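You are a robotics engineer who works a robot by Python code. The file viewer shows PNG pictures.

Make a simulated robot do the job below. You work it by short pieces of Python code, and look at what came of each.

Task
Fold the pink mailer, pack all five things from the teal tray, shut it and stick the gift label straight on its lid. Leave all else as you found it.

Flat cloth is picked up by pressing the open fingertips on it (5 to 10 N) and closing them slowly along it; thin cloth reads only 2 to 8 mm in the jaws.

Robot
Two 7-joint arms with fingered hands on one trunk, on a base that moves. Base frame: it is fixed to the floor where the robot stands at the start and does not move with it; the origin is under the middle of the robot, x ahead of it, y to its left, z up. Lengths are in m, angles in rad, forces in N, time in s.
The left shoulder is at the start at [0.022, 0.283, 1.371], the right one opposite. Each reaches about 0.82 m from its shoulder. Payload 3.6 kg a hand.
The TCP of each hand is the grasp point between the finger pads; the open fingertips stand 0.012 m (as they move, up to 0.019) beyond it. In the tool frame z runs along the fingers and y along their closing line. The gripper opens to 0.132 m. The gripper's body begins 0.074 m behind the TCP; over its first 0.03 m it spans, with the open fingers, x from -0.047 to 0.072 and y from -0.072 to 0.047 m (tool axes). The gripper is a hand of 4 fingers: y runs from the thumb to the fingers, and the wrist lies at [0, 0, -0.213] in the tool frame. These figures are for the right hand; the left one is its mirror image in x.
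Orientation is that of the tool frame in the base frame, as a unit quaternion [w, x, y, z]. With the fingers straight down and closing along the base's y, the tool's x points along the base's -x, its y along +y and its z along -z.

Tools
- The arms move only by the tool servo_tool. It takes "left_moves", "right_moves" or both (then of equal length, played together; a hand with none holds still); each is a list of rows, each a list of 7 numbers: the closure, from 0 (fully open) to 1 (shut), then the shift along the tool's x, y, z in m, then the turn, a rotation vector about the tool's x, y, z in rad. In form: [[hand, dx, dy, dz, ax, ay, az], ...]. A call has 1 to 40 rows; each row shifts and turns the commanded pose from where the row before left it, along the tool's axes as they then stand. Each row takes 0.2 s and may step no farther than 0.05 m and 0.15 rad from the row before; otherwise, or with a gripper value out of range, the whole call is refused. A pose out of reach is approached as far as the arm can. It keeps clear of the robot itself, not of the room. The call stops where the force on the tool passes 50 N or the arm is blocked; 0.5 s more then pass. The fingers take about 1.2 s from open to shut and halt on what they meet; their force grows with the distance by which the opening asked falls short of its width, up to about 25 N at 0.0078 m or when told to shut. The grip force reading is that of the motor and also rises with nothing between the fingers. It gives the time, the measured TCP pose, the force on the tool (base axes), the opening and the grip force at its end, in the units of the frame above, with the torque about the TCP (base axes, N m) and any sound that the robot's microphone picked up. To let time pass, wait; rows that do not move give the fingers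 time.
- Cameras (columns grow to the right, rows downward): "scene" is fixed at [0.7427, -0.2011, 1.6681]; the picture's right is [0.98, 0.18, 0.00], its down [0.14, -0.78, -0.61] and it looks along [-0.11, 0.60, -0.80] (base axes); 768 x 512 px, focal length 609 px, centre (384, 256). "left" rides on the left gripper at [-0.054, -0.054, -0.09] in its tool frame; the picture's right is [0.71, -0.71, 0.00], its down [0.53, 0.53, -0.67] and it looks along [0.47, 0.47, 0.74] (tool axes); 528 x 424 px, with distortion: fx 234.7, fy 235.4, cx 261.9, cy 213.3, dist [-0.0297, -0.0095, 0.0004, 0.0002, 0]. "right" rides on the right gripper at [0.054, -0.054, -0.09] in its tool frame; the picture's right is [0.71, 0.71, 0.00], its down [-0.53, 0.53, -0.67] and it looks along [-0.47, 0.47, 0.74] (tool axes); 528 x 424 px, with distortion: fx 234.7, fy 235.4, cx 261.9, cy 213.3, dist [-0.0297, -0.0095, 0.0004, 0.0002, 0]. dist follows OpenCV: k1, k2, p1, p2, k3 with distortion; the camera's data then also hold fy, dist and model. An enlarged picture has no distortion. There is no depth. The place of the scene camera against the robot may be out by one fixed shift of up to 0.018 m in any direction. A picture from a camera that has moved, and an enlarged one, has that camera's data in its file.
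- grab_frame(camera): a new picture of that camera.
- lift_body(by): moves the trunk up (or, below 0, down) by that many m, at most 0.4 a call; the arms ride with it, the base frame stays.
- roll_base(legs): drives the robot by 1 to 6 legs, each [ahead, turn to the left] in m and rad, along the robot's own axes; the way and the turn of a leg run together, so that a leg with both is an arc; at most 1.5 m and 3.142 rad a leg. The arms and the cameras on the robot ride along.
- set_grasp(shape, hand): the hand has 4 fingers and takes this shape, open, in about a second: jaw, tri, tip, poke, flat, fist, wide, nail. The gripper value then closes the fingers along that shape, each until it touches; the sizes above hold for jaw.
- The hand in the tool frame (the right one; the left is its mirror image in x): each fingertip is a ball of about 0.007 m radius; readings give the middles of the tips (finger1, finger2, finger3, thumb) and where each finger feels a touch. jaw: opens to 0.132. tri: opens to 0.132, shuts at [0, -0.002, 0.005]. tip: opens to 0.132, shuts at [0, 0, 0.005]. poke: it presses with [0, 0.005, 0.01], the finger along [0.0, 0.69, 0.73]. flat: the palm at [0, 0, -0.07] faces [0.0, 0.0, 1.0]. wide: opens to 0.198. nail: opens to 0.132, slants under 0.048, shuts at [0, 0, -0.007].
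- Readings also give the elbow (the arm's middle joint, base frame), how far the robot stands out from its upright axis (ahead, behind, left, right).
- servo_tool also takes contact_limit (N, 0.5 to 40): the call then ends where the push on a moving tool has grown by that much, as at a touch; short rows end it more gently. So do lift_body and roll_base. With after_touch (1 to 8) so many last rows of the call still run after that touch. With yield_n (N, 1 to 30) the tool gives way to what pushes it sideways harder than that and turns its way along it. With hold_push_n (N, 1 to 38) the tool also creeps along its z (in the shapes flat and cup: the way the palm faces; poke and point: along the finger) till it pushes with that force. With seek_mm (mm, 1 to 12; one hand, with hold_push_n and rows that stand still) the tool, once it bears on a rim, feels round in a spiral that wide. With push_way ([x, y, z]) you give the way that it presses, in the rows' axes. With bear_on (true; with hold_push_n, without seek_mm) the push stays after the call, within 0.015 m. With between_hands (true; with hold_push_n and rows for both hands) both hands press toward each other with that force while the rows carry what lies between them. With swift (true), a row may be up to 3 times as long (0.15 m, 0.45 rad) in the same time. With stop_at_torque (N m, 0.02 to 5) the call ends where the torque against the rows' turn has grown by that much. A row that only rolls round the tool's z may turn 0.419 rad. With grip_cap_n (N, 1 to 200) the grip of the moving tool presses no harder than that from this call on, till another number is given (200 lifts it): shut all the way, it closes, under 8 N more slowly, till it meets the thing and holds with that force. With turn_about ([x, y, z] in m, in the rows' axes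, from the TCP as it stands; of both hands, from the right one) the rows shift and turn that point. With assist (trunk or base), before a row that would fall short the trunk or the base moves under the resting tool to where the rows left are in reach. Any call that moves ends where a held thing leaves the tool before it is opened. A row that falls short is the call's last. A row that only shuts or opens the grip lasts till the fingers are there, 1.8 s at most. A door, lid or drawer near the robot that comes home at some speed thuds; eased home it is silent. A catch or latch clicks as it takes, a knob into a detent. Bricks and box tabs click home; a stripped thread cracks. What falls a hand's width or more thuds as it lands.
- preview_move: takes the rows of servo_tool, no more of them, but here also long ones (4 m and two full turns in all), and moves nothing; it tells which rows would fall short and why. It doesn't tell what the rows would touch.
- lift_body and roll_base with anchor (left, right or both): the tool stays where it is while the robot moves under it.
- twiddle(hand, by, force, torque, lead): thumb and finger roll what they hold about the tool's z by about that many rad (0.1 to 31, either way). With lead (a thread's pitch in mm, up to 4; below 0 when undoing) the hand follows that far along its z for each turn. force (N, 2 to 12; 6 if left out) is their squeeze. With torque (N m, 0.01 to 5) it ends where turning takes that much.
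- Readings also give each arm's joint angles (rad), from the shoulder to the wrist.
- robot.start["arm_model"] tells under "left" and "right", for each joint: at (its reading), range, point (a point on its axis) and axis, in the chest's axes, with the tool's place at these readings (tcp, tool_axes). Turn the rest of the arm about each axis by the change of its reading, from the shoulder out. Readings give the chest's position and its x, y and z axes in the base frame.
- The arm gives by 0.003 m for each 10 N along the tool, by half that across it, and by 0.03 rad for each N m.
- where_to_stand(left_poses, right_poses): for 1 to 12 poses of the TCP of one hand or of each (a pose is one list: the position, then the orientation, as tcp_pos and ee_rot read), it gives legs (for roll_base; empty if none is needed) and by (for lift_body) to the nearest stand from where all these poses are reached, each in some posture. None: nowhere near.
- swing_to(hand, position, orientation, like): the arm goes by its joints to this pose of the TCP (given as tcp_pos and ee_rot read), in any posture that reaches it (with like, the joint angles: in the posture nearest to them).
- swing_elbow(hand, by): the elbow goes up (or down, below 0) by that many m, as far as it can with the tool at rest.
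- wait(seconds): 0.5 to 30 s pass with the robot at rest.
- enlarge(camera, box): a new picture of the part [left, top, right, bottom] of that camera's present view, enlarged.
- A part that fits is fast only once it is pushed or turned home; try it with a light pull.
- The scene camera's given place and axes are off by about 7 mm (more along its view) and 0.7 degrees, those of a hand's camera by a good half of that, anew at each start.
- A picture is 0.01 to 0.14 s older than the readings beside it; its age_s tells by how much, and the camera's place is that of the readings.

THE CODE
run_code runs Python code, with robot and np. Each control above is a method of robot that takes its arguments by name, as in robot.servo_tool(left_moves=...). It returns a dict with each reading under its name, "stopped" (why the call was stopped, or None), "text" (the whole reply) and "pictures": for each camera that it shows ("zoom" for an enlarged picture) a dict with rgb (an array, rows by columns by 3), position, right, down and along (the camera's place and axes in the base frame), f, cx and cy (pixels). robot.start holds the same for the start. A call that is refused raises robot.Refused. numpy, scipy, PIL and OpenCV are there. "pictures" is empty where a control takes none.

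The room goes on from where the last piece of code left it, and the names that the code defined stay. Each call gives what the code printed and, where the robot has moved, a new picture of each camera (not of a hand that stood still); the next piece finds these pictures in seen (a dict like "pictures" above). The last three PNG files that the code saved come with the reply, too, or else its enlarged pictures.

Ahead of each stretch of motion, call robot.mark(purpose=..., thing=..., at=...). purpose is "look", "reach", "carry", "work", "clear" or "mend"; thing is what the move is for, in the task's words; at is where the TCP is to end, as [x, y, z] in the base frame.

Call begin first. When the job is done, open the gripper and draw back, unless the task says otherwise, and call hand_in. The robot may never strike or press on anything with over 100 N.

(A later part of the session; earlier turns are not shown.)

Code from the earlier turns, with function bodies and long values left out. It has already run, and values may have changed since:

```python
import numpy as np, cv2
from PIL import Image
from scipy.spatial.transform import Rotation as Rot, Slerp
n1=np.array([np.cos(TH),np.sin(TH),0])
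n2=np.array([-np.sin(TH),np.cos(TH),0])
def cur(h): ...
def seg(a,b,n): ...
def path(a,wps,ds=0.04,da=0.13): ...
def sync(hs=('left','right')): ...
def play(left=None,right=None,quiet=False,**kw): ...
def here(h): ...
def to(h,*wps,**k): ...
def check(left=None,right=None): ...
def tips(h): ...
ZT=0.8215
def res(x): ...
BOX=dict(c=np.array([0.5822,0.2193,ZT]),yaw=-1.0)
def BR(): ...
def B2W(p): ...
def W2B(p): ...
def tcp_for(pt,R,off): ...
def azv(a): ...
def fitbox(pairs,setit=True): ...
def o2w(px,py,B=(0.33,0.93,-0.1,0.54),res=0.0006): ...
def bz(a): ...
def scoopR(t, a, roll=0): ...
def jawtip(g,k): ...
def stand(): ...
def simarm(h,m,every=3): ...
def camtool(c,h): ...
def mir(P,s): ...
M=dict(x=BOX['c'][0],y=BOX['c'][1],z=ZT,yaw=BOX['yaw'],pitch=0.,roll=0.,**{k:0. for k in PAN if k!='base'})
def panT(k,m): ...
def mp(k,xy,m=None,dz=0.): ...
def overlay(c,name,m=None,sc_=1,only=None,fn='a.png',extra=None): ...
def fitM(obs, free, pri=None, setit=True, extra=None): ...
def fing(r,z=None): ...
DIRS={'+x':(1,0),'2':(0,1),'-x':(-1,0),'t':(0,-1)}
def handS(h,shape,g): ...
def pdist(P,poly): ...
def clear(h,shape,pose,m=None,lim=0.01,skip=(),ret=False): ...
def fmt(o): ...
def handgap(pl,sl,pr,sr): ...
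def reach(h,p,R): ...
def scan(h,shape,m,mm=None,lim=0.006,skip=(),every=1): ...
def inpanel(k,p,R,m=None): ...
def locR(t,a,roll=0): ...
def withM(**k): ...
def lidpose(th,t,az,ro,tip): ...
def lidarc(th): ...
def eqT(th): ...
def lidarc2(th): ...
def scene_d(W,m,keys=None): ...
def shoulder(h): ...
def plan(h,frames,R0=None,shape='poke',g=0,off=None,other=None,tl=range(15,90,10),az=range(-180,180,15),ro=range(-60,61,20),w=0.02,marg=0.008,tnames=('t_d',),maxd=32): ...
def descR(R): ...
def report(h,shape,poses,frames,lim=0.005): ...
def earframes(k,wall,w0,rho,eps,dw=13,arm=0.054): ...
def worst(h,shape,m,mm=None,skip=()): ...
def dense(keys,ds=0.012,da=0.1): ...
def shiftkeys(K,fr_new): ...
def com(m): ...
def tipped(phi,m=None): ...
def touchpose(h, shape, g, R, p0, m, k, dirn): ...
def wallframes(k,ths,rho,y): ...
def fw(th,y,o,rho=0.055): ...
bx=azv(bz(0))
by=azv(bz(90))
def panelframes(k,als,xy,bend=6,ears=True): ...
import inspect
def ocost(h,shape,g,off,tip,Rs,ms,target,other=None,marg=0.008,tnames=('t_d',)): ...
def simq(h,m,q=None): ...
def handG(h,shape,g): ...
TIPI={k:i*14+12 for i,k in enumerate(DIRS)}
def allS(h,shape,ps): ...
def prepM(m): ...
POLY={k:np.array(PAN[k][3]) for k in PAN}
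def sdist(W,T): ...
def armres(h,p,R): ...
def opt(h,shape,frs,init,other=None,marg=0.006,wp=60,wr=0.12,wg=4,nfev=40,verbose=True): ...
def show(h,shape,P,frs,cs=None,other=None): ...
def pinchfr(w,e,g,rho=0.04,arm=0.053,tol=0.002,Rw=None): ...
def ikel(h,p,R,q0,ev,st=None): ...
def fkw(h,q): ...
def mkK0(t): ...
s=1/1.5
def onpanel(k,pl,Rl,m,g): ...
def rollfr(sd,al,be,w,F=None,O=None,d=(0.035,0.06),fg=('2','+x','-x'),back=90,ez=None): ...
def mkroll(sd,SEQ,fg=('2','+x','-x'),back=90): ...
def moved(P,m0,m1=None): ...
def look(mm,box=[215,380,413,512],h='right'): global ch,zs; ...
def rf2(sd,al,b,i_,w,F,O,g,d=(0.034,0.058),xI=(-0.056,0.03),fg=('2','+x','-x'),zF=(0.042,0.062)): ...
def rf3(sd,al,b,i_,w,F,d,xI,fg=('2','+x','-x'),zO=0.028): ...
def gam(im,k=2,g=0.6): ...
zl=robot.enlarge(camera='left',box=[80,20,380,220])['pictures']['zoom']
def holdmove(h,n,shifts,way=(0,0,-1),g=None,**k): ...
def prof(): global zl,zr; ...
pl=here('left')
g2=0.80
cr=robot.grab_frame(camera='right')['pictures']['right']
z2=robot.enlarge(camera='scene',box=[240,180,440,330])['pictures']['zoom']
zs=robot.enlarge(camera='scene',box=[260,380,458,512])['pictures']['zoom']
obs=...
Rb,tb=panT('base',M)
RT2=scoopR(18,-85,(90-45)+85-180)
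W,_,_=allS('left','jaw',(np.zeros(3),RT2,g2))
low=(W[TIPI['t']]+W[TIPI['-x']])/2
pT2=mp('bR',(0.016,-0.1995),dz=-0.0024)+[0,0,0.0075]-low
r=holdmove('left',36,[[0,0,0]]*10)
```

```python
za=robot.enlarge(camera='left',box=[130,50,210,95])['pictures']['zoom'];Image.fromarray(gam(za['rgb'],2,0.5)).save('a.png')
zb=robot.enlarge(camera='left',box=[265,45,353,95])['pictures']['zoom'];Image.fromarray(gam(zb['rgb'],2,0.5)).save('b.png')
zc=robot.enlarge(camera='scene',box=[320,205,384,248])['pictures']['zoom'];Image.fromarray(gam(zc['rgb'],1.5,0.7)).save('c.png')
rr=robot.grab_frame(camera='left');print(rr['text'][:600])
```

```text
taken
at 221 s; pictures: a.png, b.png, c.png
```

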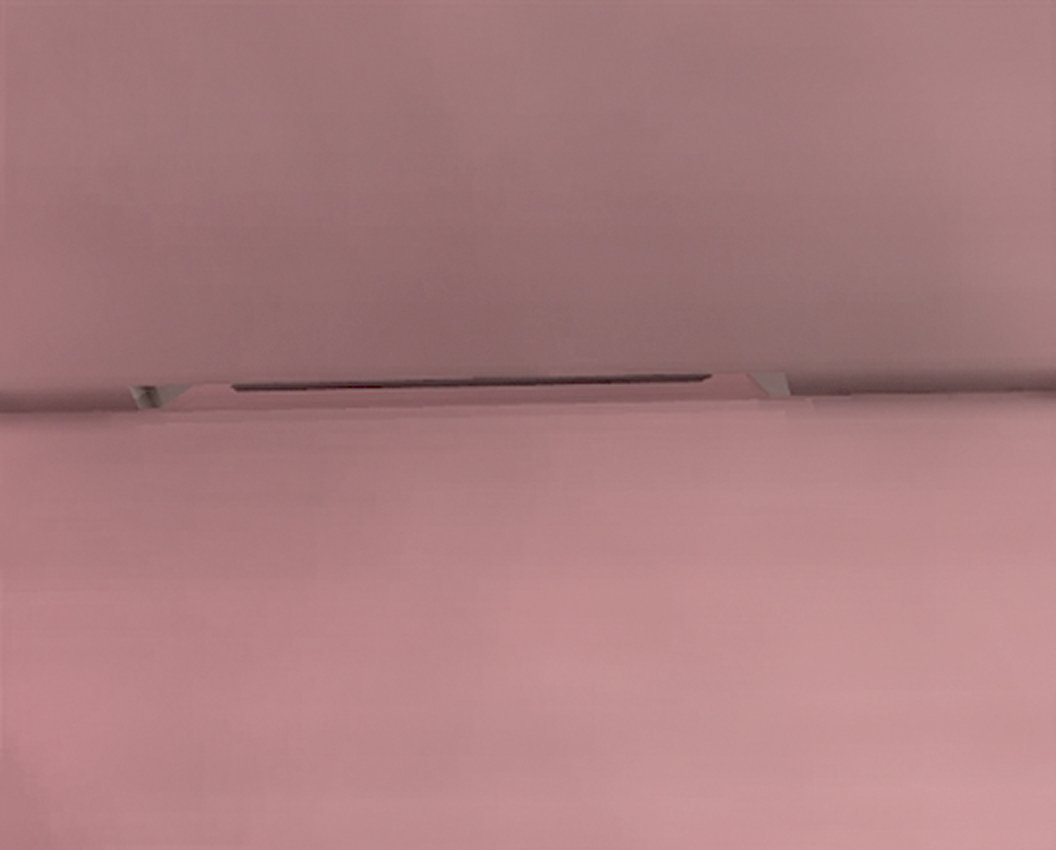

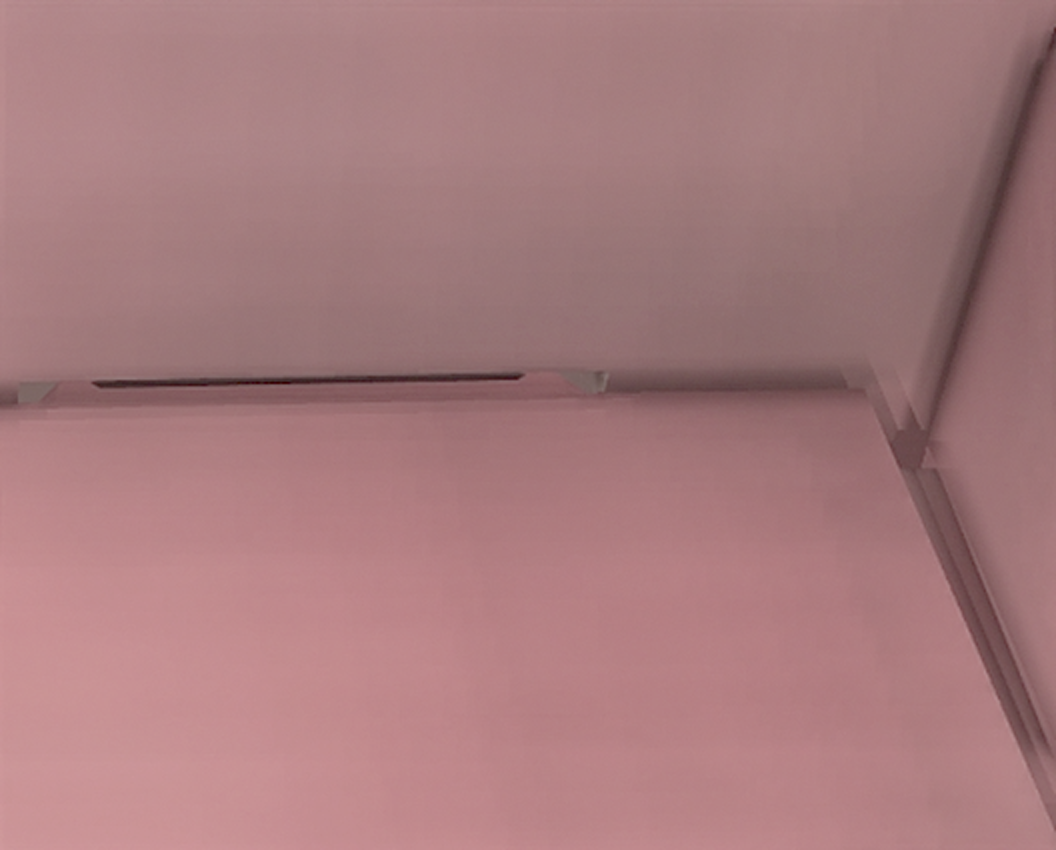

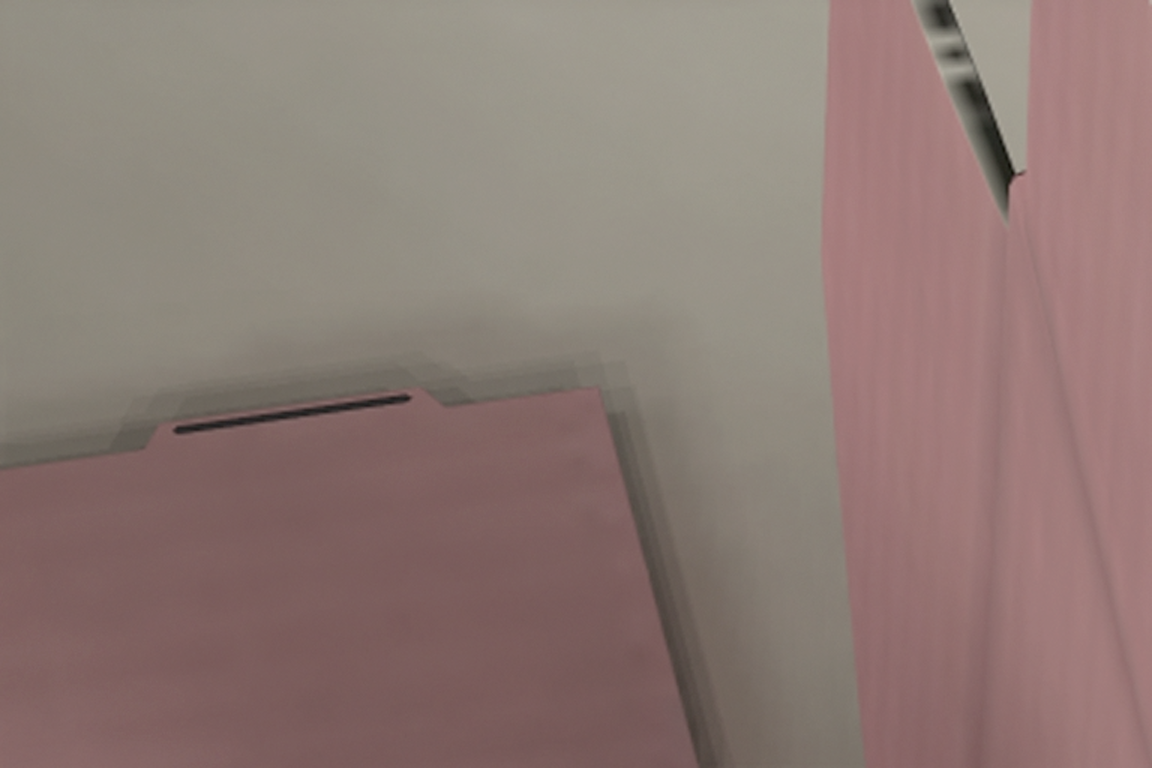

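```python
pl=here('left')
robot.mark(purpose='clear',thing='pink mailer: right wall, to check that it holds',at=[float(x) for x in pl[0]+[0,0,0.02]+0.02*by])
r=play(left=to('left',(pl[0]+[0,0,0.024]+0.003*by,pl[1],g2),(pl[0]+[0,0,0.038]+0.02*by,pl[1],g2),ds=0.012));sync(('left',))
print([l for l in r['text'].split('\n') if not l.startswith(('left','right','chest','stands','robot','trunk','time'))])
pr=here('right')
r=play(right=[(pr[0],pr[1],g) for g in(0.85,0.8,0.75,0.7,0.65,0.65)])
print(r['right_fingertips']);prof()
```

```text
t 223.6 stopped: None
left p [0.6621, 0.1017, 0.9293] F [0.4, 0.0, 0.8] T [0.02, -0.01, 0.01] gap 0.027 ff 0.0 q [0.946, 0.023, -0.597, 1.299, 0.759, -1.676, -1.311] elbow [0.4023 0.3112 1.0489] v=0.182
right p [0.5835, 0.0603, 0.8504] F [0.0, 0.5, 0.9] T [-0.04, -0.06, 0.03] gap 0.0376 ff 20.0 q [1.059, 0.609, -1.351, 1.84, 1.056, -1.204, 0.483] elbow [ 0.5916 -0.2772  1.1083] v=-0.436
  > right_touch: [[0.0101, 0.0047, 0.0032], [-0.0033, 0.0114, -0.0023], [-0.0117, 0.0047, 0.0057], -]
  > left joints allow a turn about the tool's z of: [1.92, -1.222]
[]
t 226.3 stopped: None
left p [0.6621, 0.102, 0.9287] F [0.6, 0.6, -0.8] T [-0.05, -0.03, -0.02] gap 0.027 ff 0.1 q [0.944, 0.023, -0.597, 1.3, 0.759, -1.676, -1.311] elbow [0.3968 0.3097 1.0475] v=0.183
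right p [0.5845, 0.0607, 0.8515] F [0.0, -1.3, -0.8] T [0.01, 0.02, 0.02] gap 0.0456 ff 0.0 q [1.058, 0.611, -1.351, 1.84, 1.056, -1.203, 0.482] elbow [ 0.5916 -0.2772  1.1083] v=-0.436
  > right joints allow a turn about the tool's z of: [3.316, -5.411]
[[0.0278, 0.0004, 0.0045], [-0.0004, 0.0291, 0.0053], [-0.0292, 0.0, 0.0059], [0.0003, -0.0288, 0.0051]]
at 226 s; pictures: scene, right, left, a.png, c.png
```

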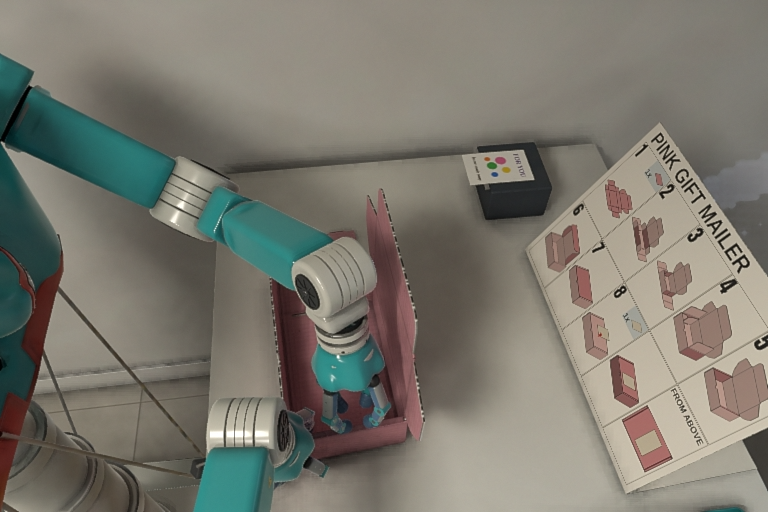

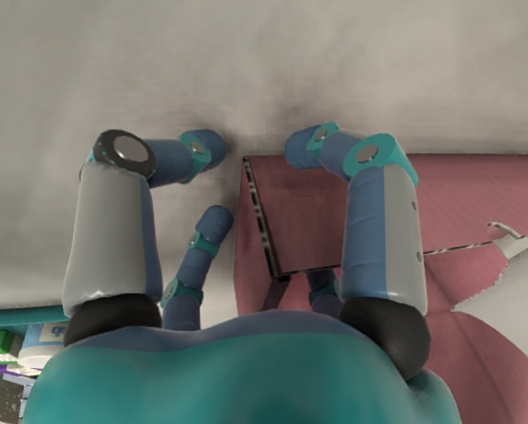

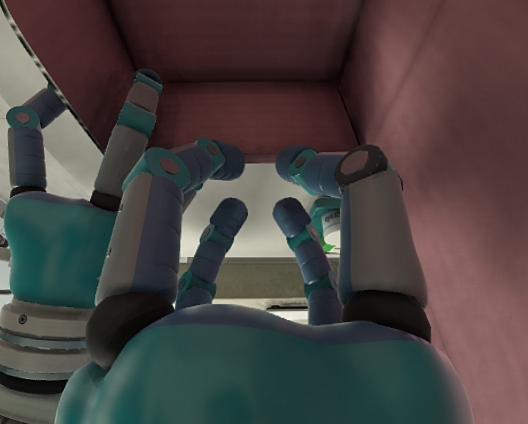

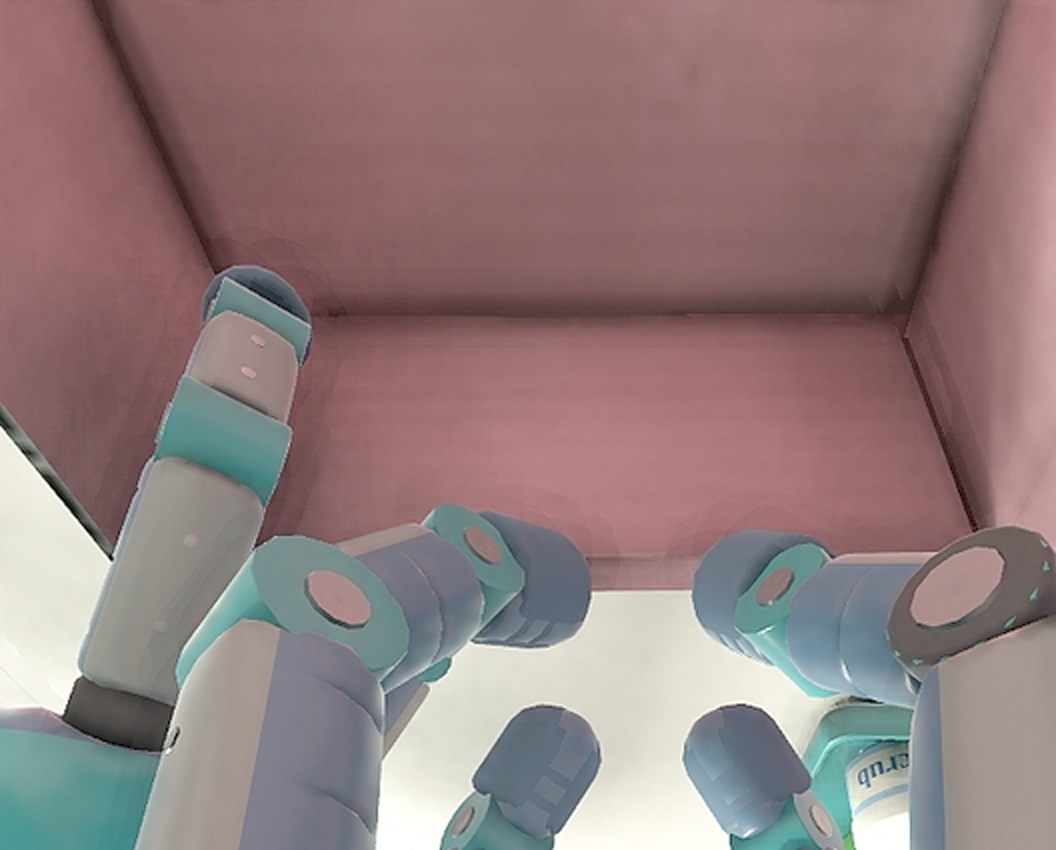

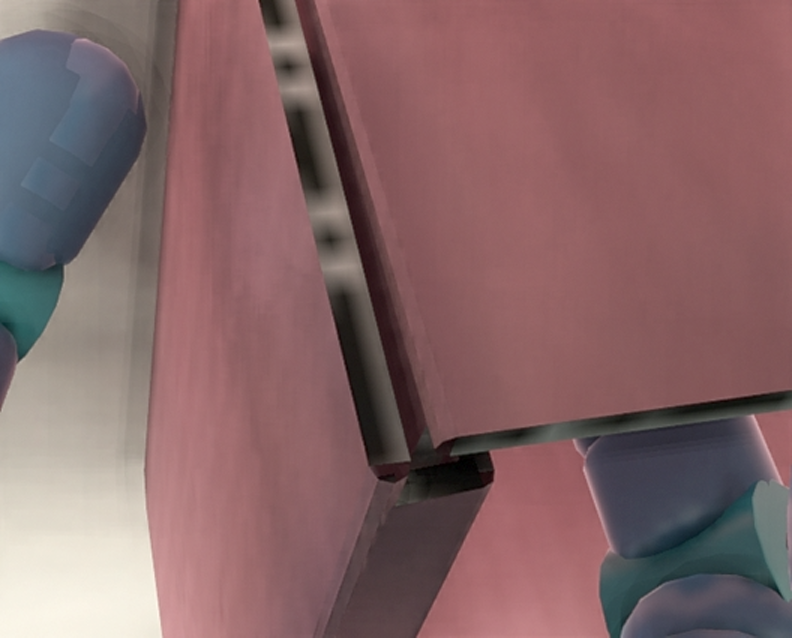

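```python
zb=robot.enlarge(camera='left',box=[225,55,353,105])['pictures']['zoom'];Image.fromarray(gam(zb['rgb'],2,0.5)).save('c.png')
cs=robot.grab_frame(camera='scene')['pictures']['scene'];cr=robot.grab_frame(camera='right')['pictures']['right'];cl=robot.grab_frame(camera='left')['pictures']['left']
zs=robot.enlarge(camera='scene',box=[260,380,458,512])['pictures']['zoom']
overlay(zs,'scene',sc_=1.5,fn='a.png');overlay(cr,'right',sc_=2,fn='b.png')
```

```text
at 226 s; pictures: c.png, a.png, b.png
```

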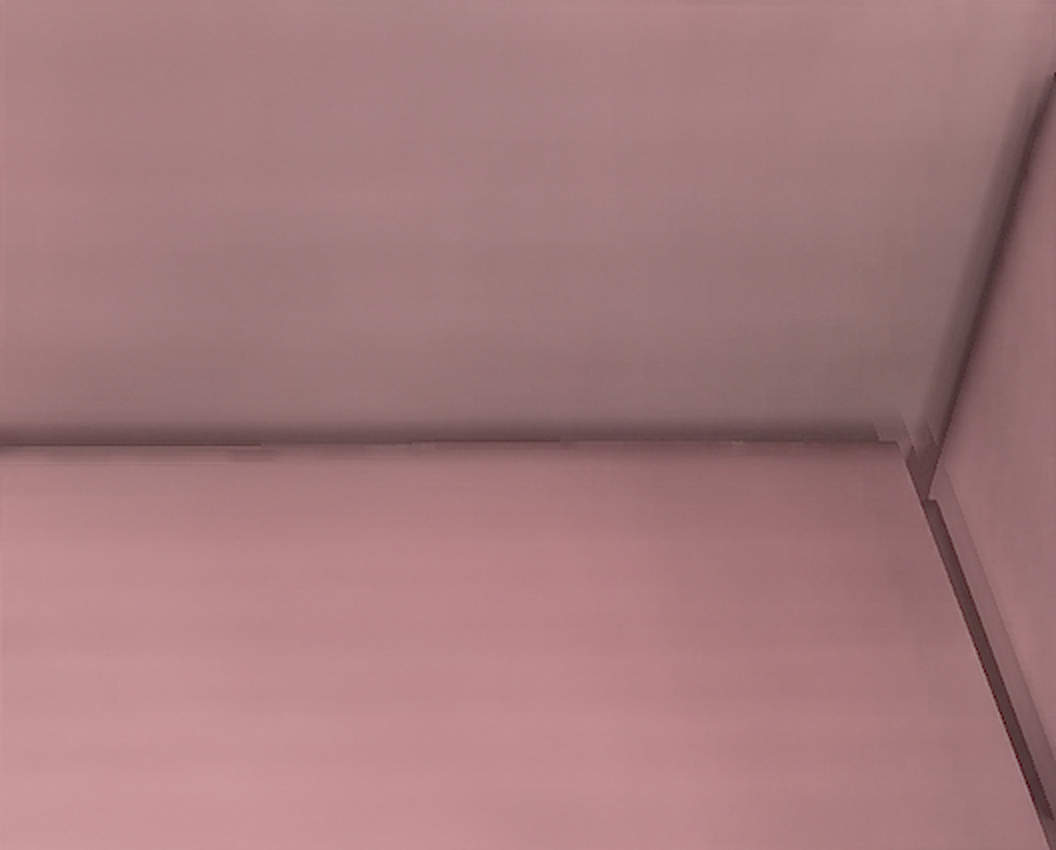

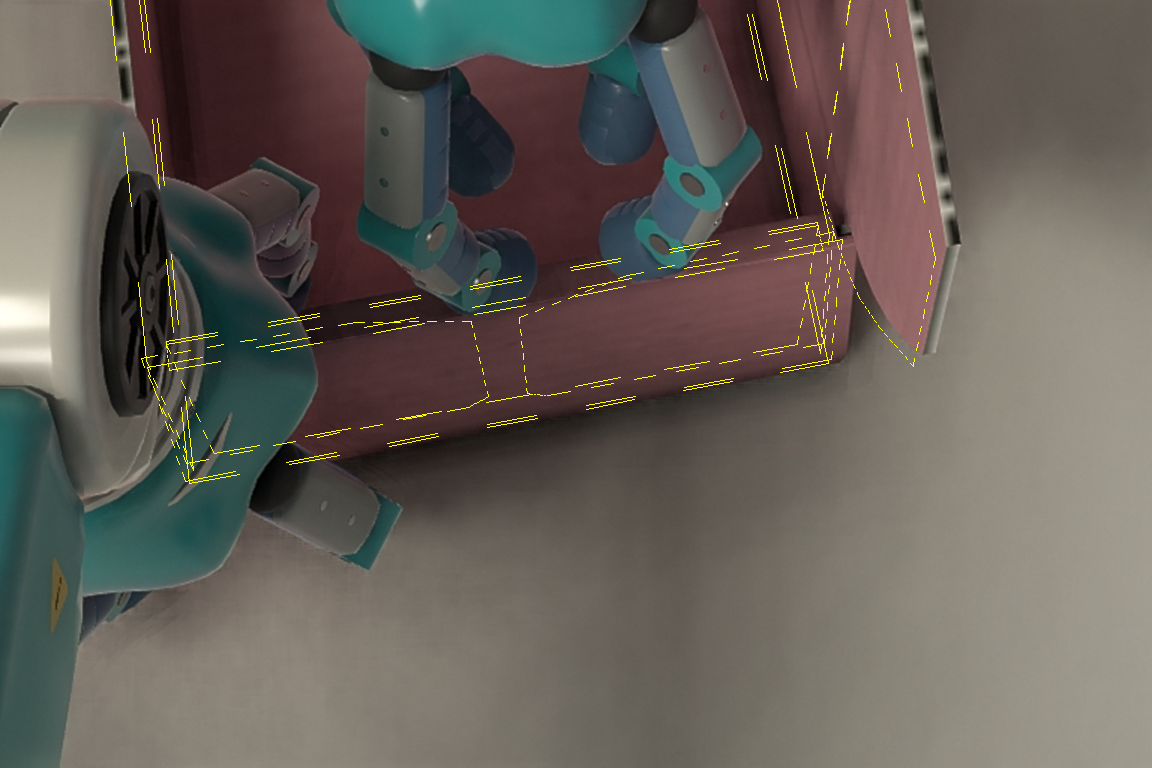

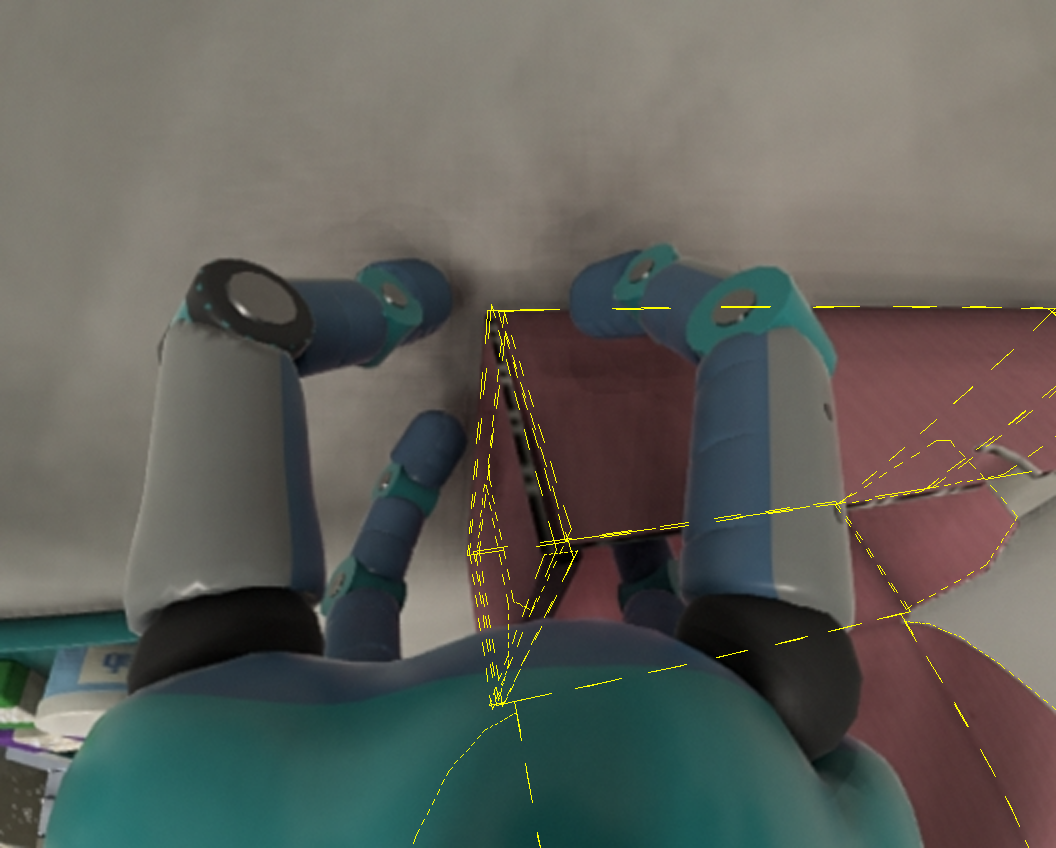

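```python
obs=[(zs,'scene',846*s,359*s,'base',(0.0775,-0.121)),(zs,'scene',924*s,353*s,'flR',(0.2155,-0.1735)),(zs,'scene',947*s,246*s,'flR',(0.27,-0.1735)),(zs,'scene',829*s,212*s,'bR',(0.073,-0.201)),(zs,'scene',853*s,237*s,'oR',(0.0775,-0.1934)),
 (cr,'right',492/2,313/2,'base',(-0.0775,-0.1205)),(cr,'right',565/2,546/2,'front',(-0.1485,-0.117)),(cr,'right',905/2,612/2,'beL',(0.147,0.117)),(cr,'right',1018/2,516/2,'beL',(0.131,0.189))]
fitM(obs,['x','y','yaw','back','front','lid','beL'])
RF=scoopR(12,80,135-80-180+90)   # thumb at box azimuth 225
W,_,_=allS('right','jaw',(np.zeros(3),RF,0.9));print([np.round(BR().T@W[TIPI[k]],3).tolist() for k in DIRS],np.round(BR().T@W[-3],3))
cF=mp('front',(-0.0765-0.040,-0.035),dz=-0.0012);pF=cF-0.005*RF[:,2]
pr=here('right');pl=here('left')
rw=[(pr[0]+[0,0,0.075]-0.004*by,pr[1],0.65),(pF+[0,0,0.075]-0.02*by,RF,0.68),(pF+[0,0,0.05],RF,0.7),(pF,RF,0.72)]
RB_=scoopR(24,-35,-60)
lw=[(pl[0]+[0,0,0.015]+0.06*by,pl[1],0.85),(B2W([0.01,0.10,0.125]),RB_,0.95)]
mR=to('right',*rw,ds=0.02);mL=to('left',*lw,ds=0.028,da=0.1);print(len(mR),len(mL))
scan('right','jaw',mR,lim=0.004);scan('left','jaw',mL,lim=0.008)
mLL=mL+[mL[-1]]*(len(mR)-len(mL));print([handgap(a,'jaw',b,'jaw')[0] for a,b in zip(mLL,mR)])
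simarm('right',mR,4);simarm('left',mL,4);check(left=mL,right=mR)
```

```text
{'x': 0.6093, 'y': 0.1988, 'yaw': 21.4, 'back': 91.1, 'front': 88.0, 'lid': -3.1, 'beL': 64.2} res mm [-0.5 -0.2 -0.2  1.   0.3  0.6 -0.3 -0.3  0.1 -1.2 -0.7  0.7  0.5  0.2  0.1 -2.1 -0.3  0.6]
[[-0.01, 0.011, -0.003], [0.01, 0.011, -0.002], [0.011, -0.009, -0.006], [-0.01, -0.009, -0.007]] [-0.087 -0.021  0.099]
13 11
[np.float64(0.024), np.float64(0.027), np.float64(0.03), np.float64(0.036), np.float64(0.036), np.float64(0.037), np.float64(0.038), np.float64(0.04), np.float64(0.049), np.float64(0.06), np.float64(0.082), np.float64(0.089), np.float64(0.093)]
0 [ 1.07  0.62 -1.34  1.87  1.08 -1.23  0.49] e0.0000 elbow u0.491 v-0.437 z1.119
4 [ 1.17  0.62 -1.26  1.91  1.21 -1.33  0.56] e0.0000 elbow u0.505 v-0.428 z1.149
8 [ 1.22  0.42 -1.26  1.74  1.27 -1.37  0.65] e0.0000 elbow u0.518 v-0.367 z1.143
12 [ 1.14  0.35 -1.34  1.63  1.17 -1.27  0.61] e0.0000 elbow u0.508 v-0.353 z1.110
0 [ 0.9   0.07 -0.59  1.37  0.77 -1.71 -1.32] e0.0000 elbow u0.470 v0.197 z1.044
4 [ 0.76  0.22 -0.51  1.66  0.75 -1.8  -1.18] e0.0000 elbow u0.449 v0.256 z1.016
8 [ 0.58  0.32 -0.42  1.92  0.63 -1.83 -0.93] e0.0000 elbow u0.410 v0.301 z0.988
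10 [ 0.51  0.36 -0.37  2.01  0.56 -1.84 -0.83] e0.0000 elbow u0.389 v0.319 z0.978
PREVIEW: every row is in reach
at 226 s; pictures: scene
```

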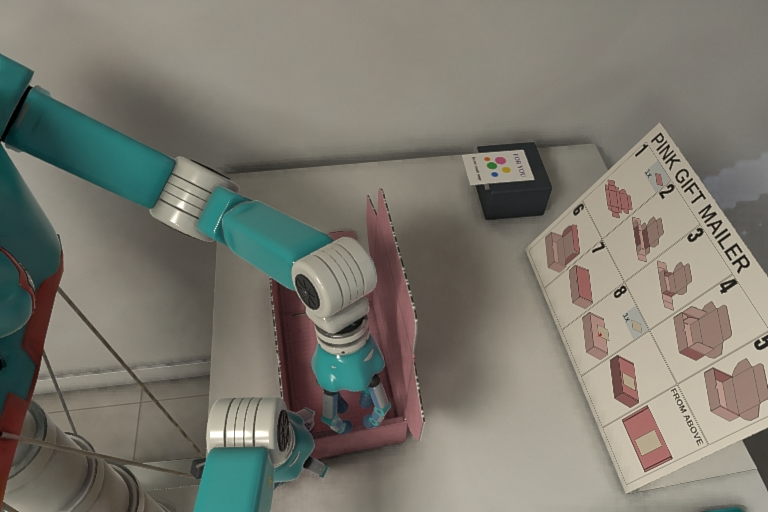

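```python
robot.mark(purpose='reach',thing='pink mailer: front wall (right hand), left ears (left hand)',at=[float(x) for x in pF])
r=play(left=mL,right=mR+[(pF,RF,0.85),(pF,RF,1.0)],grip_cap_n=22)
print(np.round([W2B(t) for t in tips('right')],4))
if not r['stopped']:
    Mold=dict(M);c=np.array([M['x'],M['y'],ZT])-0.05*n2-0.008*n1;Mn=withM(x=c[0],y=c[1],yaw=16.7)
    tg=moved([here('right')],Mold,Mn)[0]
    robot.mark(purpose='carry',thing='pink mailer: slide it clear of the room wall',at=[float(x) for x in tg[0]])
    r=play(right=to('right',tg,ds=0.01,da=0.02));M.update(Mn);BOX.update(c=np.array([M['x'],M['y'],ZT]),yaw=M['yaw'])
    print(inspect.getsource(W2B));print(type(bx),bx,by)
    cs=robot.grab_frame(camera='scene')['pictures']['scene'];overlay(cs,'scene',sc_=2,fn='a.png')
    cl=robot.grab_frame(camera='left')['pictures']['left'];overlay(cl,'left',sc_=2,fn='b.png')
```

```text
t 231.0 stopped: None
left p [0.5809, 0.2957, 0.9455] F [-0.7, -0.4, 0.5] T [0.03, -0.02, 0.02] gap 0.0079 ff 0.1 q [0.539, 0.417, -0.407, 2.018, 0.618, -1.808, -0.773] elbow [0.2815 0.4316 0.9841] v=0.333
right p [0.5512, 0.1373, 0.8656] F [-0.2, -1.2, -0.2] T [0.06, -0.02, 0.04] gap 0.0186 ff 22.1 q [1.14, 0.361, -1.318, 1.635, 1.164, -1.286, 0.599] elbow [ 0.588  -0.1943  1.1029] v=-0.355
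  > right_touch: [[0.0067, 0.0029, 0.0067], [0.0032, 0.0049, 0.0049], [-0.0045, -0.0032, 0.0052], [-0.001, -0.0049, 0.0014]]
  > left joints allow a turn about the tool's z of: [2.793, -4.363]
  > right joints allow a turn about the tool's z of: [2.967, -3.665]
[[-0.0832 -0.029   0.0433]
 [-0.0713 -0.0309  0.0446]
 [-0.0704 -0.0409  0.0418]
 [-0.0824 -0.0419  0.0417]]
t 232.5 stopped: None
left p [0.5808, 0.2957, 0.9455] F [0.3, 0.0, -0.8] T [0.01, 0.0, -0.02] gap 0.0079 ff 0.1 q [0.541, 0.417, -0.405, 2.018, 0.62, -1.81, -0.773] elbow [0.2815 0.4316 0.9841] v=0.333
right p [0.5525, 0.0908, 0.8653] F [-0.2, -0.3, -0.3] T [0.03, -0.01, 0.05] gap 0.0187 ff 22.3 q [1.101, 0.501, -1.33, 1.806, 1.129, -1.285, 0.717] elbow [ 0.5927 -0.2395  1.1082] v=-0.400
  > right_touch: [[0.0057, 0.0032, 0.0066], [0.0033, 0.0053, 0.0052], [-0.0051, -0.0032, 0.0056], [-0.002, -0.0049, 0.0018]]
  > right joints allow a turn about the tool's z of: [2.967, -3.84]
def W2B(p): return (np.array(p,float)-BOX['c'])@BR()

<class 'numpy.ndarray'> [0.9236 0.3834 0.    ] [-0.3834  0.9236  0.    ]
at 232 s; pictures: scene, right, left, a.png, b.png
```

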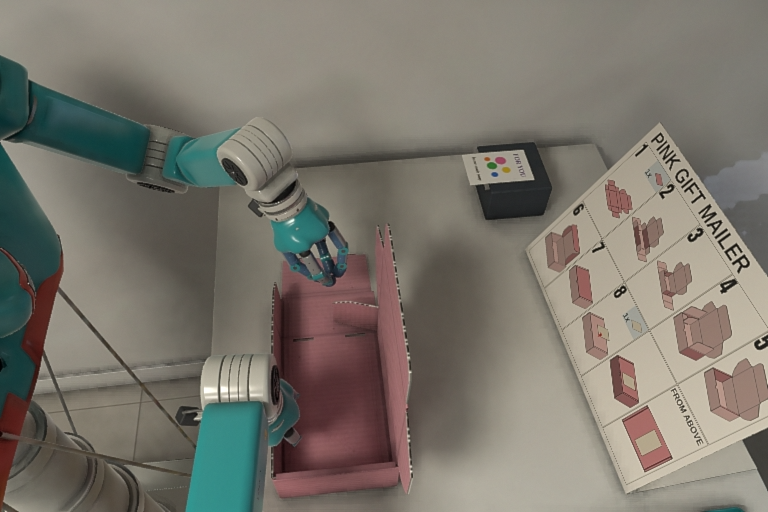

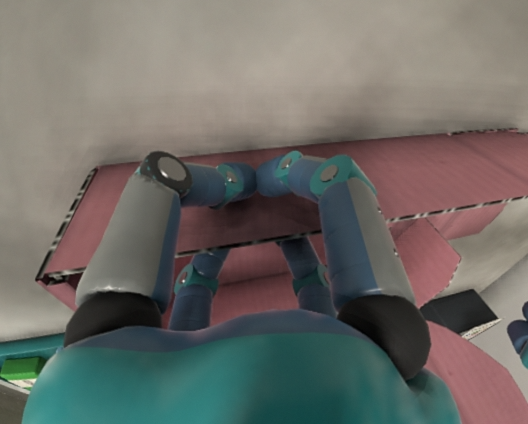

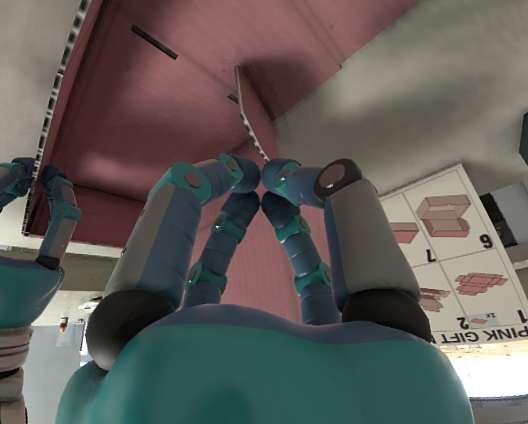

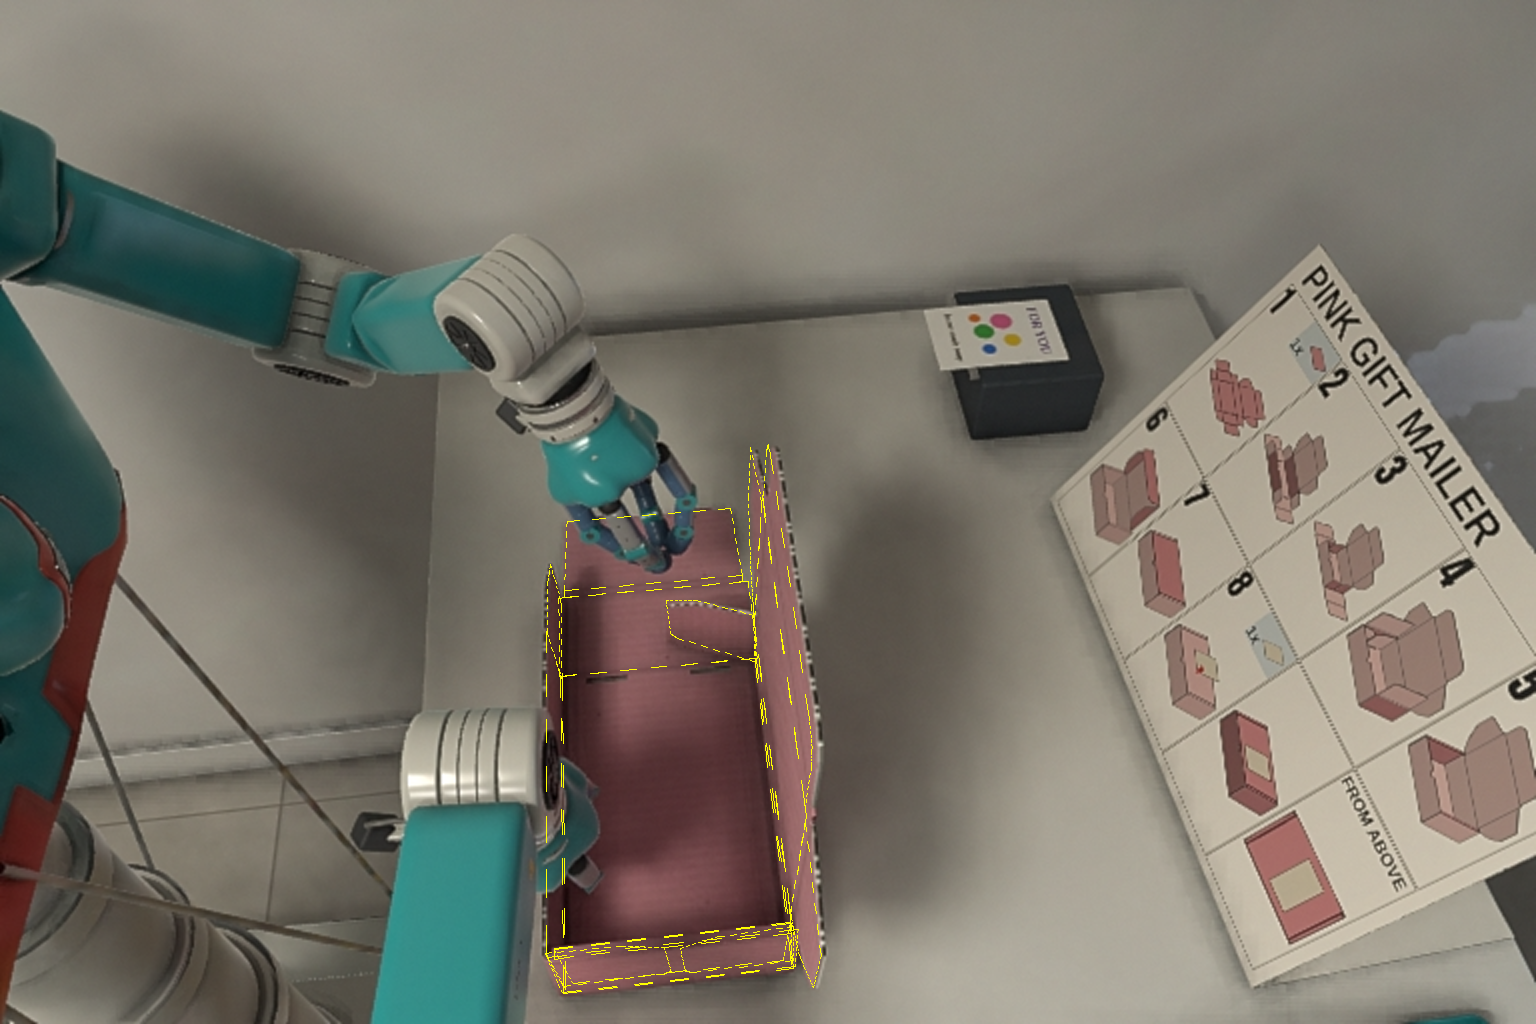

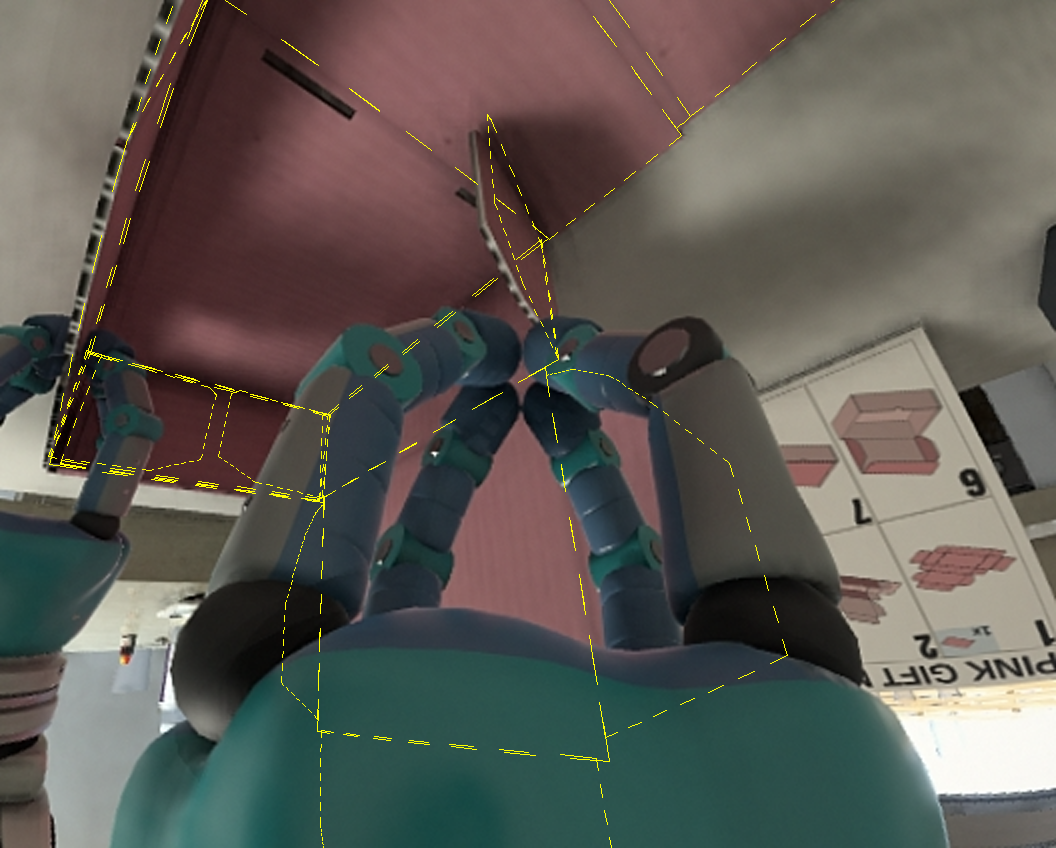

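```python
def setbox():
    global bx,by
    BOX.update(c=np.array([M['x'],M['y'],ZT]),yaw=M['yaw']);bx=BR()[:,0].copy();by=BR()[:,1].copy()
setbox();M.update(beL=68,oR=90,bR=89,iR=91)
othR=('right','jaw',(cur('right')[0],cur('right')[1],0.95))
def sweepfr(k,e,gap=0.,g=0.95,rho=0.04,arm=0.052,base=None,sy=1):
    sx=1 if k[0]=='b' else -1;m=dict(base or M);m[k]=e
    def fn(ps,W,f):
        R,t=f['T'][0][k];Q=(W[[TIPI[q] for q in DIRS]]-t)@R;d=Q.mean(0)[:2]-[sx*(0.0765+rho),sy*(0.117+arm)]
        return list((d-np.clip(d,-0.003,0.003))*600)+[(-Q[:,2].max()-0.0024-0.0075-gap)*1500,(ps[2]-g)*300]
    return dict(m=m,ok={q:[k] for q in DIRS},fn=fn,marg=0.006)
eb=[68,68,92,116,138,156,169];frB=[sweepfr('beL',e,0.008 if i==0 else 0) for i,e in enumerate(eb)]
def ini_sweep(f,k,R,sx,gap=0.):
    return (mp(k,(sx*0.1165,0.169),f['m'],-0.018-gap)-0.005*R[:,2],R,0.95)
RL=here('left')[1];print(descR(RL))
KB,c=opt('left','jaw',frB,[ini_sweep(f,'beL',scoopR(27,-25,-65),1) for f in frB],othR,wr=0.25);print(c)
ef=[0,0,30,60,90,120,148,169];b2=withM(beL=95);frA=[sweepfr('feL',e,0.008 if i==0 else 0,base=b2) for i,e in enumerate(ef)]
KA,c=opt('left','jaw',frA,[ini_sweep(f,'feL',scoopR(22,-45,-50),-1) for f in frA],othR,wr=0.25);print(c)
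```

```text
(24, -30, -60)
0 c0.0 (60, -56, -38) [0.035 0.162 0.043] g0.95  |  (np.float64(0.171), '2_m', '2_m')
1 c0.1 (60, -56, -38) [0.032 0.155 0.043] g0.95  | 2_d/beL:-2 -x_d/beL:2 (np.float64(0.163), '2_m', '2_m')
2 c0.0 (60, -55, -38) [0.024 0.135 0.043] g0.95  | 2_d/beL:-1 (np.float64(0.141), '2_m', '2_m')
3 c0.0 (60, -54, -39) [0.023 0.112 0.043] g0.95  | 2_d/beL:-1 +x_d/beL:3 (np.float64(0.118), '2_m', '2_m')
4 c0.0 (60, -54, -40) [0.03  0.093 0.043] g0.95  | +x_d/beL:-1 2_d/beL:2 (np.float64(0.104), '2_m', '2_m')
5 c0.0 (60, -53, -40) [0.039 0.082 0.043] g0.95  | +x_d/beL:-1 +x_m/beL:4 (np.float64(0.098), '2_m', '2_m')
6 c0.1 (60, -52, -41) [0.047 0.075 0.044] g0.95  | +x_d/beL:-1 +x_m/beL:1 (np.float64(0.096), '2_m', '2_m')
6.765728947164308
0 c0.0 (41, -48, -32) [-0.107  0.174  0.041] g0.95  | +x_d/feL:3 (np.float64(0.16), '2_m', '+x_m')
1 c3.4 (41, -47, -33) [-0.099  0.175  0.045] g0.95  | +x_d/feL:-3 +x_m/feL:3 (np.float64(0.16), '2_m', '+x_m')
2 c0.0 (37, -54, -27) [-0.07   0.17   0.046] g0.95  | +x_d/feL:-1 2_d/feL:2 +x_m/feL:3 (np.float64(0.157), '2_m', '+x_m')
3 c0.2 (35, -63, -20) [-0.046  0.159  0.047] g0.95  | 2_d/feL:-1 2_m/feL:0 (np.float64(0.145), '2_m', '2_m')
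4 c1.7 (31, -72, -12) [-0.024  0.138  0.048] g0.95  | 2_d/feL:-2 2_m/feL:1 (np.float64(0.125), '2_m', '2_m')
5 c5.5 (24, -82, -4) [-0.027  0.11   0.049] g0.95  | 2_d/feL:-2 -x_m/feL:-0 -x_d/feL:0 2_m/feL:2 +x_d/beL:3 (np.float64(0.093), '2_m', '2_m')
6 c67.2 (11, -62, -19) [-0.032  0.079  0.052] g0.95  | -x_d/feL:-8 -x_m/feL:-5 -x_m/front:2 2_d/feL:4 (np.float64(0.053), '2_m', '2_m')
7 c136.3 (21, -19, -68) [-0.052  0.074  0.048] g0.95  | -x_d/front:-8 -x_d/feL:-8 -x_m/front:-6 2_d/feL:2 -x_m/feL:2 2_m/feL:3 (np.float64(0.042), '2_m', '2_m')
273.09740852977524
at 232 s; pictures: none, as the robot has not moved
```

```python
def sweepfr(k,e,Rw,gap=0.,g=0.95,rho=(0.036,0.054),arm=0.05,base=None,sy=1,wR=0.12):
    sx=1 if k[0]=='b' else -1;m=dict(base or M);m[k]=e;Rr=handS('left','jaw',g)[1]
    def fn(ps,W,f):
        R,t=f['T'][0][k];Q=(W-t)@R;c=Q[[TIPI[q] for q in DIRS]].mean(0);rr=sx*c[0]-0.0765;da=sy*c[1]-0.117-arm
        dm=(pdist(Q,POLY[k])-Rr).min()
        return [(rr-np.clip(rr,*rho))*600,(da-np.clip(da,-0.004,0.004))*600,(dm+0.0007-gap)*1500,max(c[2]+0.012,0)*1000,(ps[2]-g)*300]+list(np.degrees(Rot.from_matrix(ps[1]@Rw.T).as_rotvec())*wR)
    return dict(m=m,ignore=[k],fn=fn,marg=0.004)
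frB=[sweepfr('beL',e,scoopR(32,-25,-60),0.008 if i==0 else 0) for i,e in enumerate(eb)]
KB,c=opt('left','jaw',frB,[ini_sweep(f,'beL',scoopR(32,-25,-60),1) for f in frB],othR,wr=0.25);print(c)
frA=[sweepfr('feL',e,scoopR(22 if e<100 else 16,-55,-35),0.008 if i==0 else 0,base=b2) for i,e in enumerate(ef)]
KA,c=opt('left','jaw',frA,[(ini_sweep(f,'feL',scoopR(20,-55,-35),-1,0.012)[0]+[0,0,0.01],scoopR(20,-55,-35),0.95) for f in frA],othR,wr=0.25);print(c)
```

```text
0 c63.3 (32, -27, -57) [0.037 0.169 0.044] g0.96  | 2_m/beL:2 (np.float64(0.158), '2_p', '2_m')
1 c116.5 (32, -25, -60) [0.033 0.157 0.042] g0.95  | 2_d/beL:-8 2_m/beL:-8 -x_d/beL:2 (np.float64(0.143), '2_p', '2_m')
2 c126.5 (32, -24, -61) [0.021 0.131 0.042] g0.95  | 2_d/beL:-8 2_m/beL:-2 -x_d/beL:4 (np.float64(0.114), '2_p', '2_m')
3 c2.3 (32, -26, -60) [0.017 0.114 0.042] g0.95  | 2_d/beL:-2 2_m/beL:0 (np.float64(0.099), '2_p', '2_m')
4 c0.0 (32, -25, -60) [0.026 0.09  0.042] g0.95  | 2_d/beL:-1 +x_d/beL:1 +x_m/beL:2 2_m/beL:3 cam/feL:4 (np.float64(0.082), '2_p', '2_m')
5 c0.1 (32, -25, -60) [0.036 0.078 0.042] g0.95  | +x_m/beL:-1 +x_d/beL:-1 2_d/beL:4 (np.float64(0.077), 'body', '2_p')
6 c1.0 (32, -25, -60) [0.044 0.071 0.043] g0.95  | +x_m/beL:-1 +x_d/beL:-1 (np.float64(0.074), 'body', '2_p')
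318.1186864993277
0 c0.0 (22, -54, -36) [-0.113  0.172  0.056] g0.95  |  (np.float64(0.148), '2_m', '+x_m')
1 c0.0 (22, -54, -36) [-0.104  0.172  0.056] g0.95  | +x_d/feL:-1 (np.float64(0.148), '2_m', '+x_m')
2 c0.0 (21, -54, -35) [-0.074  0.169  0.057] g0.95  | +x_d/feL:-1 (np.float64(0.145), '2_m', '+x_m')
3 c0.0 (21, -55, -35) [-0.05   0.159  0.058] g0.95  | 2_d/feL:-1 2_m/feL:3 (np.float64(0.134), '2_m', '2_m')
4 c0.1 (20, -56, -34) [-0.033  0.142  0.059] g0.95  | 2_d/feL:-1 2_m/feL:3 (np.float64(0.118), '2_m', '2_m')
5 c0.1 (18, -56, -34) [-0.028  0.115  0.057] g0.95  | 2_d/feL:-1 -x_m/feL:2 2_m/feL:3 (np.float64(0.09), '2_m', '2_m')
6 c0.0 (17, -57, -32) [-0.028  0.096  0.058] g0.95  | -x_m/feL:-1 -x_d/feL:4 (np.float64(0.071), '2_m', '2_p')
7 c1.1 (16, -59, -31) [-0.032  0.077  0.057] g0.95  | -x_m/feL:-1 -x_m/front:2 (np.float64(0.051), '2_m', '2_p')
15.247466440488752
at 232 s; pictures: none, as the robot has not moved
```

```python
frB=[sweepfr('beL',e,scoopR(29,-25,-60),0.008 if i==0 else 0,rho=(0.042,0.054)) for i,e in enumerate(eb)]
KB,c=opt('left','jaw',frB,[(ini_sweep(f,'beL',scoopR(29,-25,-60),1,0.018)[0]+[0,0,0.006],scoopR(29,-25,-60),0.95) for f in frB],othR,wr=0.25);print(c)
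e=KB[-1]
link=[(e[0]-0.012*bx+[0,0,0.012],e[1],0.95),(e[0]-0.024*bx+[0,0,0.052],e[1],0.95),(B2W([-0.03,0.12,0.105]),seg(e,KA[0],2)[0][1],0.95),(KA[0][0]+[0,0,0.046],KA[0][1],0.95),KA[0]]
mB=path(here('left'),[(KB[0][0]+[0,0,0.04],KB[0][1],0.95),KB[0]],0.025,0.1)+dense(KB,0.011,0.1)
mA=path(e,link,0.022,0.1)+dense(KA,0.012,0.1)
print(len(mB),len(mA));scan('left','jaw',mB[:5],lim=0.005);scan('left','jaw',mA[2:-18],withM(beL=110),lim=0.005)
S_=simq('left',mB+mA);print(max(s_[1] for s_ in S_),np.round([s_[2]@n2 for s_ in S_],2)[::3],np.round([s_[0][5] for s_ in S_],2)[::3])
```

```text
0 c0.0 (29, -26, -59) [0.036 0.17  0.056] g0.95  |  (np.float64(0.159), '2_p', '2_m')
1 c0.0 (29, -26, -59) [0.033 0.162 0.056] g0.95  | 2_d/beL:-1 2_m/beL:3 (np.float64(0.149), '2_p', '2_m')
2 c0.0 (29, -26, -59) [0.027 0.141 0.056] g0.95  | 2_d/beL:-1 2_m/beL:4 (np.float64(0.128), '2_p', '2_m')
3 c0.0 (29, -25, -60) [0.023 0.117 0.054] g0.95  | 2_d/beL:-1 (np.float64(0.105), '2_p', '2_m')
4 c0.0 (29, -25, -60) [0.03  0.095 0.052] g0.95  | 2_d/beL:-1 +x_d/beL:1 (np.float64(0.09), '2_p', '2_m')
5 c0.0 (30, -25, -60) [0.037 0.084 0.05 ] g0.95  | +x_d/beL:-1 +x_m/beL:2 (np.float64(0.085), 'body', '2_p')
6 c0.1 (30, -24, -61) [0.044 0.077 0.049] g0.95  | +x_d/beL:-1 +x_m/beL:1 +x_m/lid:4 (np.float64(0.081), 'body', '2_p')
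7.163149407551675
16 31
4 2_d/beL:-1 2_m/beL:3
0.000198995768927659 [0.34 0.34 0.32 0.31 0.29 0.28 0.28 0.3  0.33 0.35 0.36 0.35 0.34 0.32 0.3  0.28] [-1.71 -1.5  -1.53 -1.54 -1.53 -1.5  -1.69 -1.78 -1.86 -1.92 -1.77 -1.77 -1.77 -1.77 -1.79 -1.82]
at 232 s; pictures: none, as the robot has not moved
```

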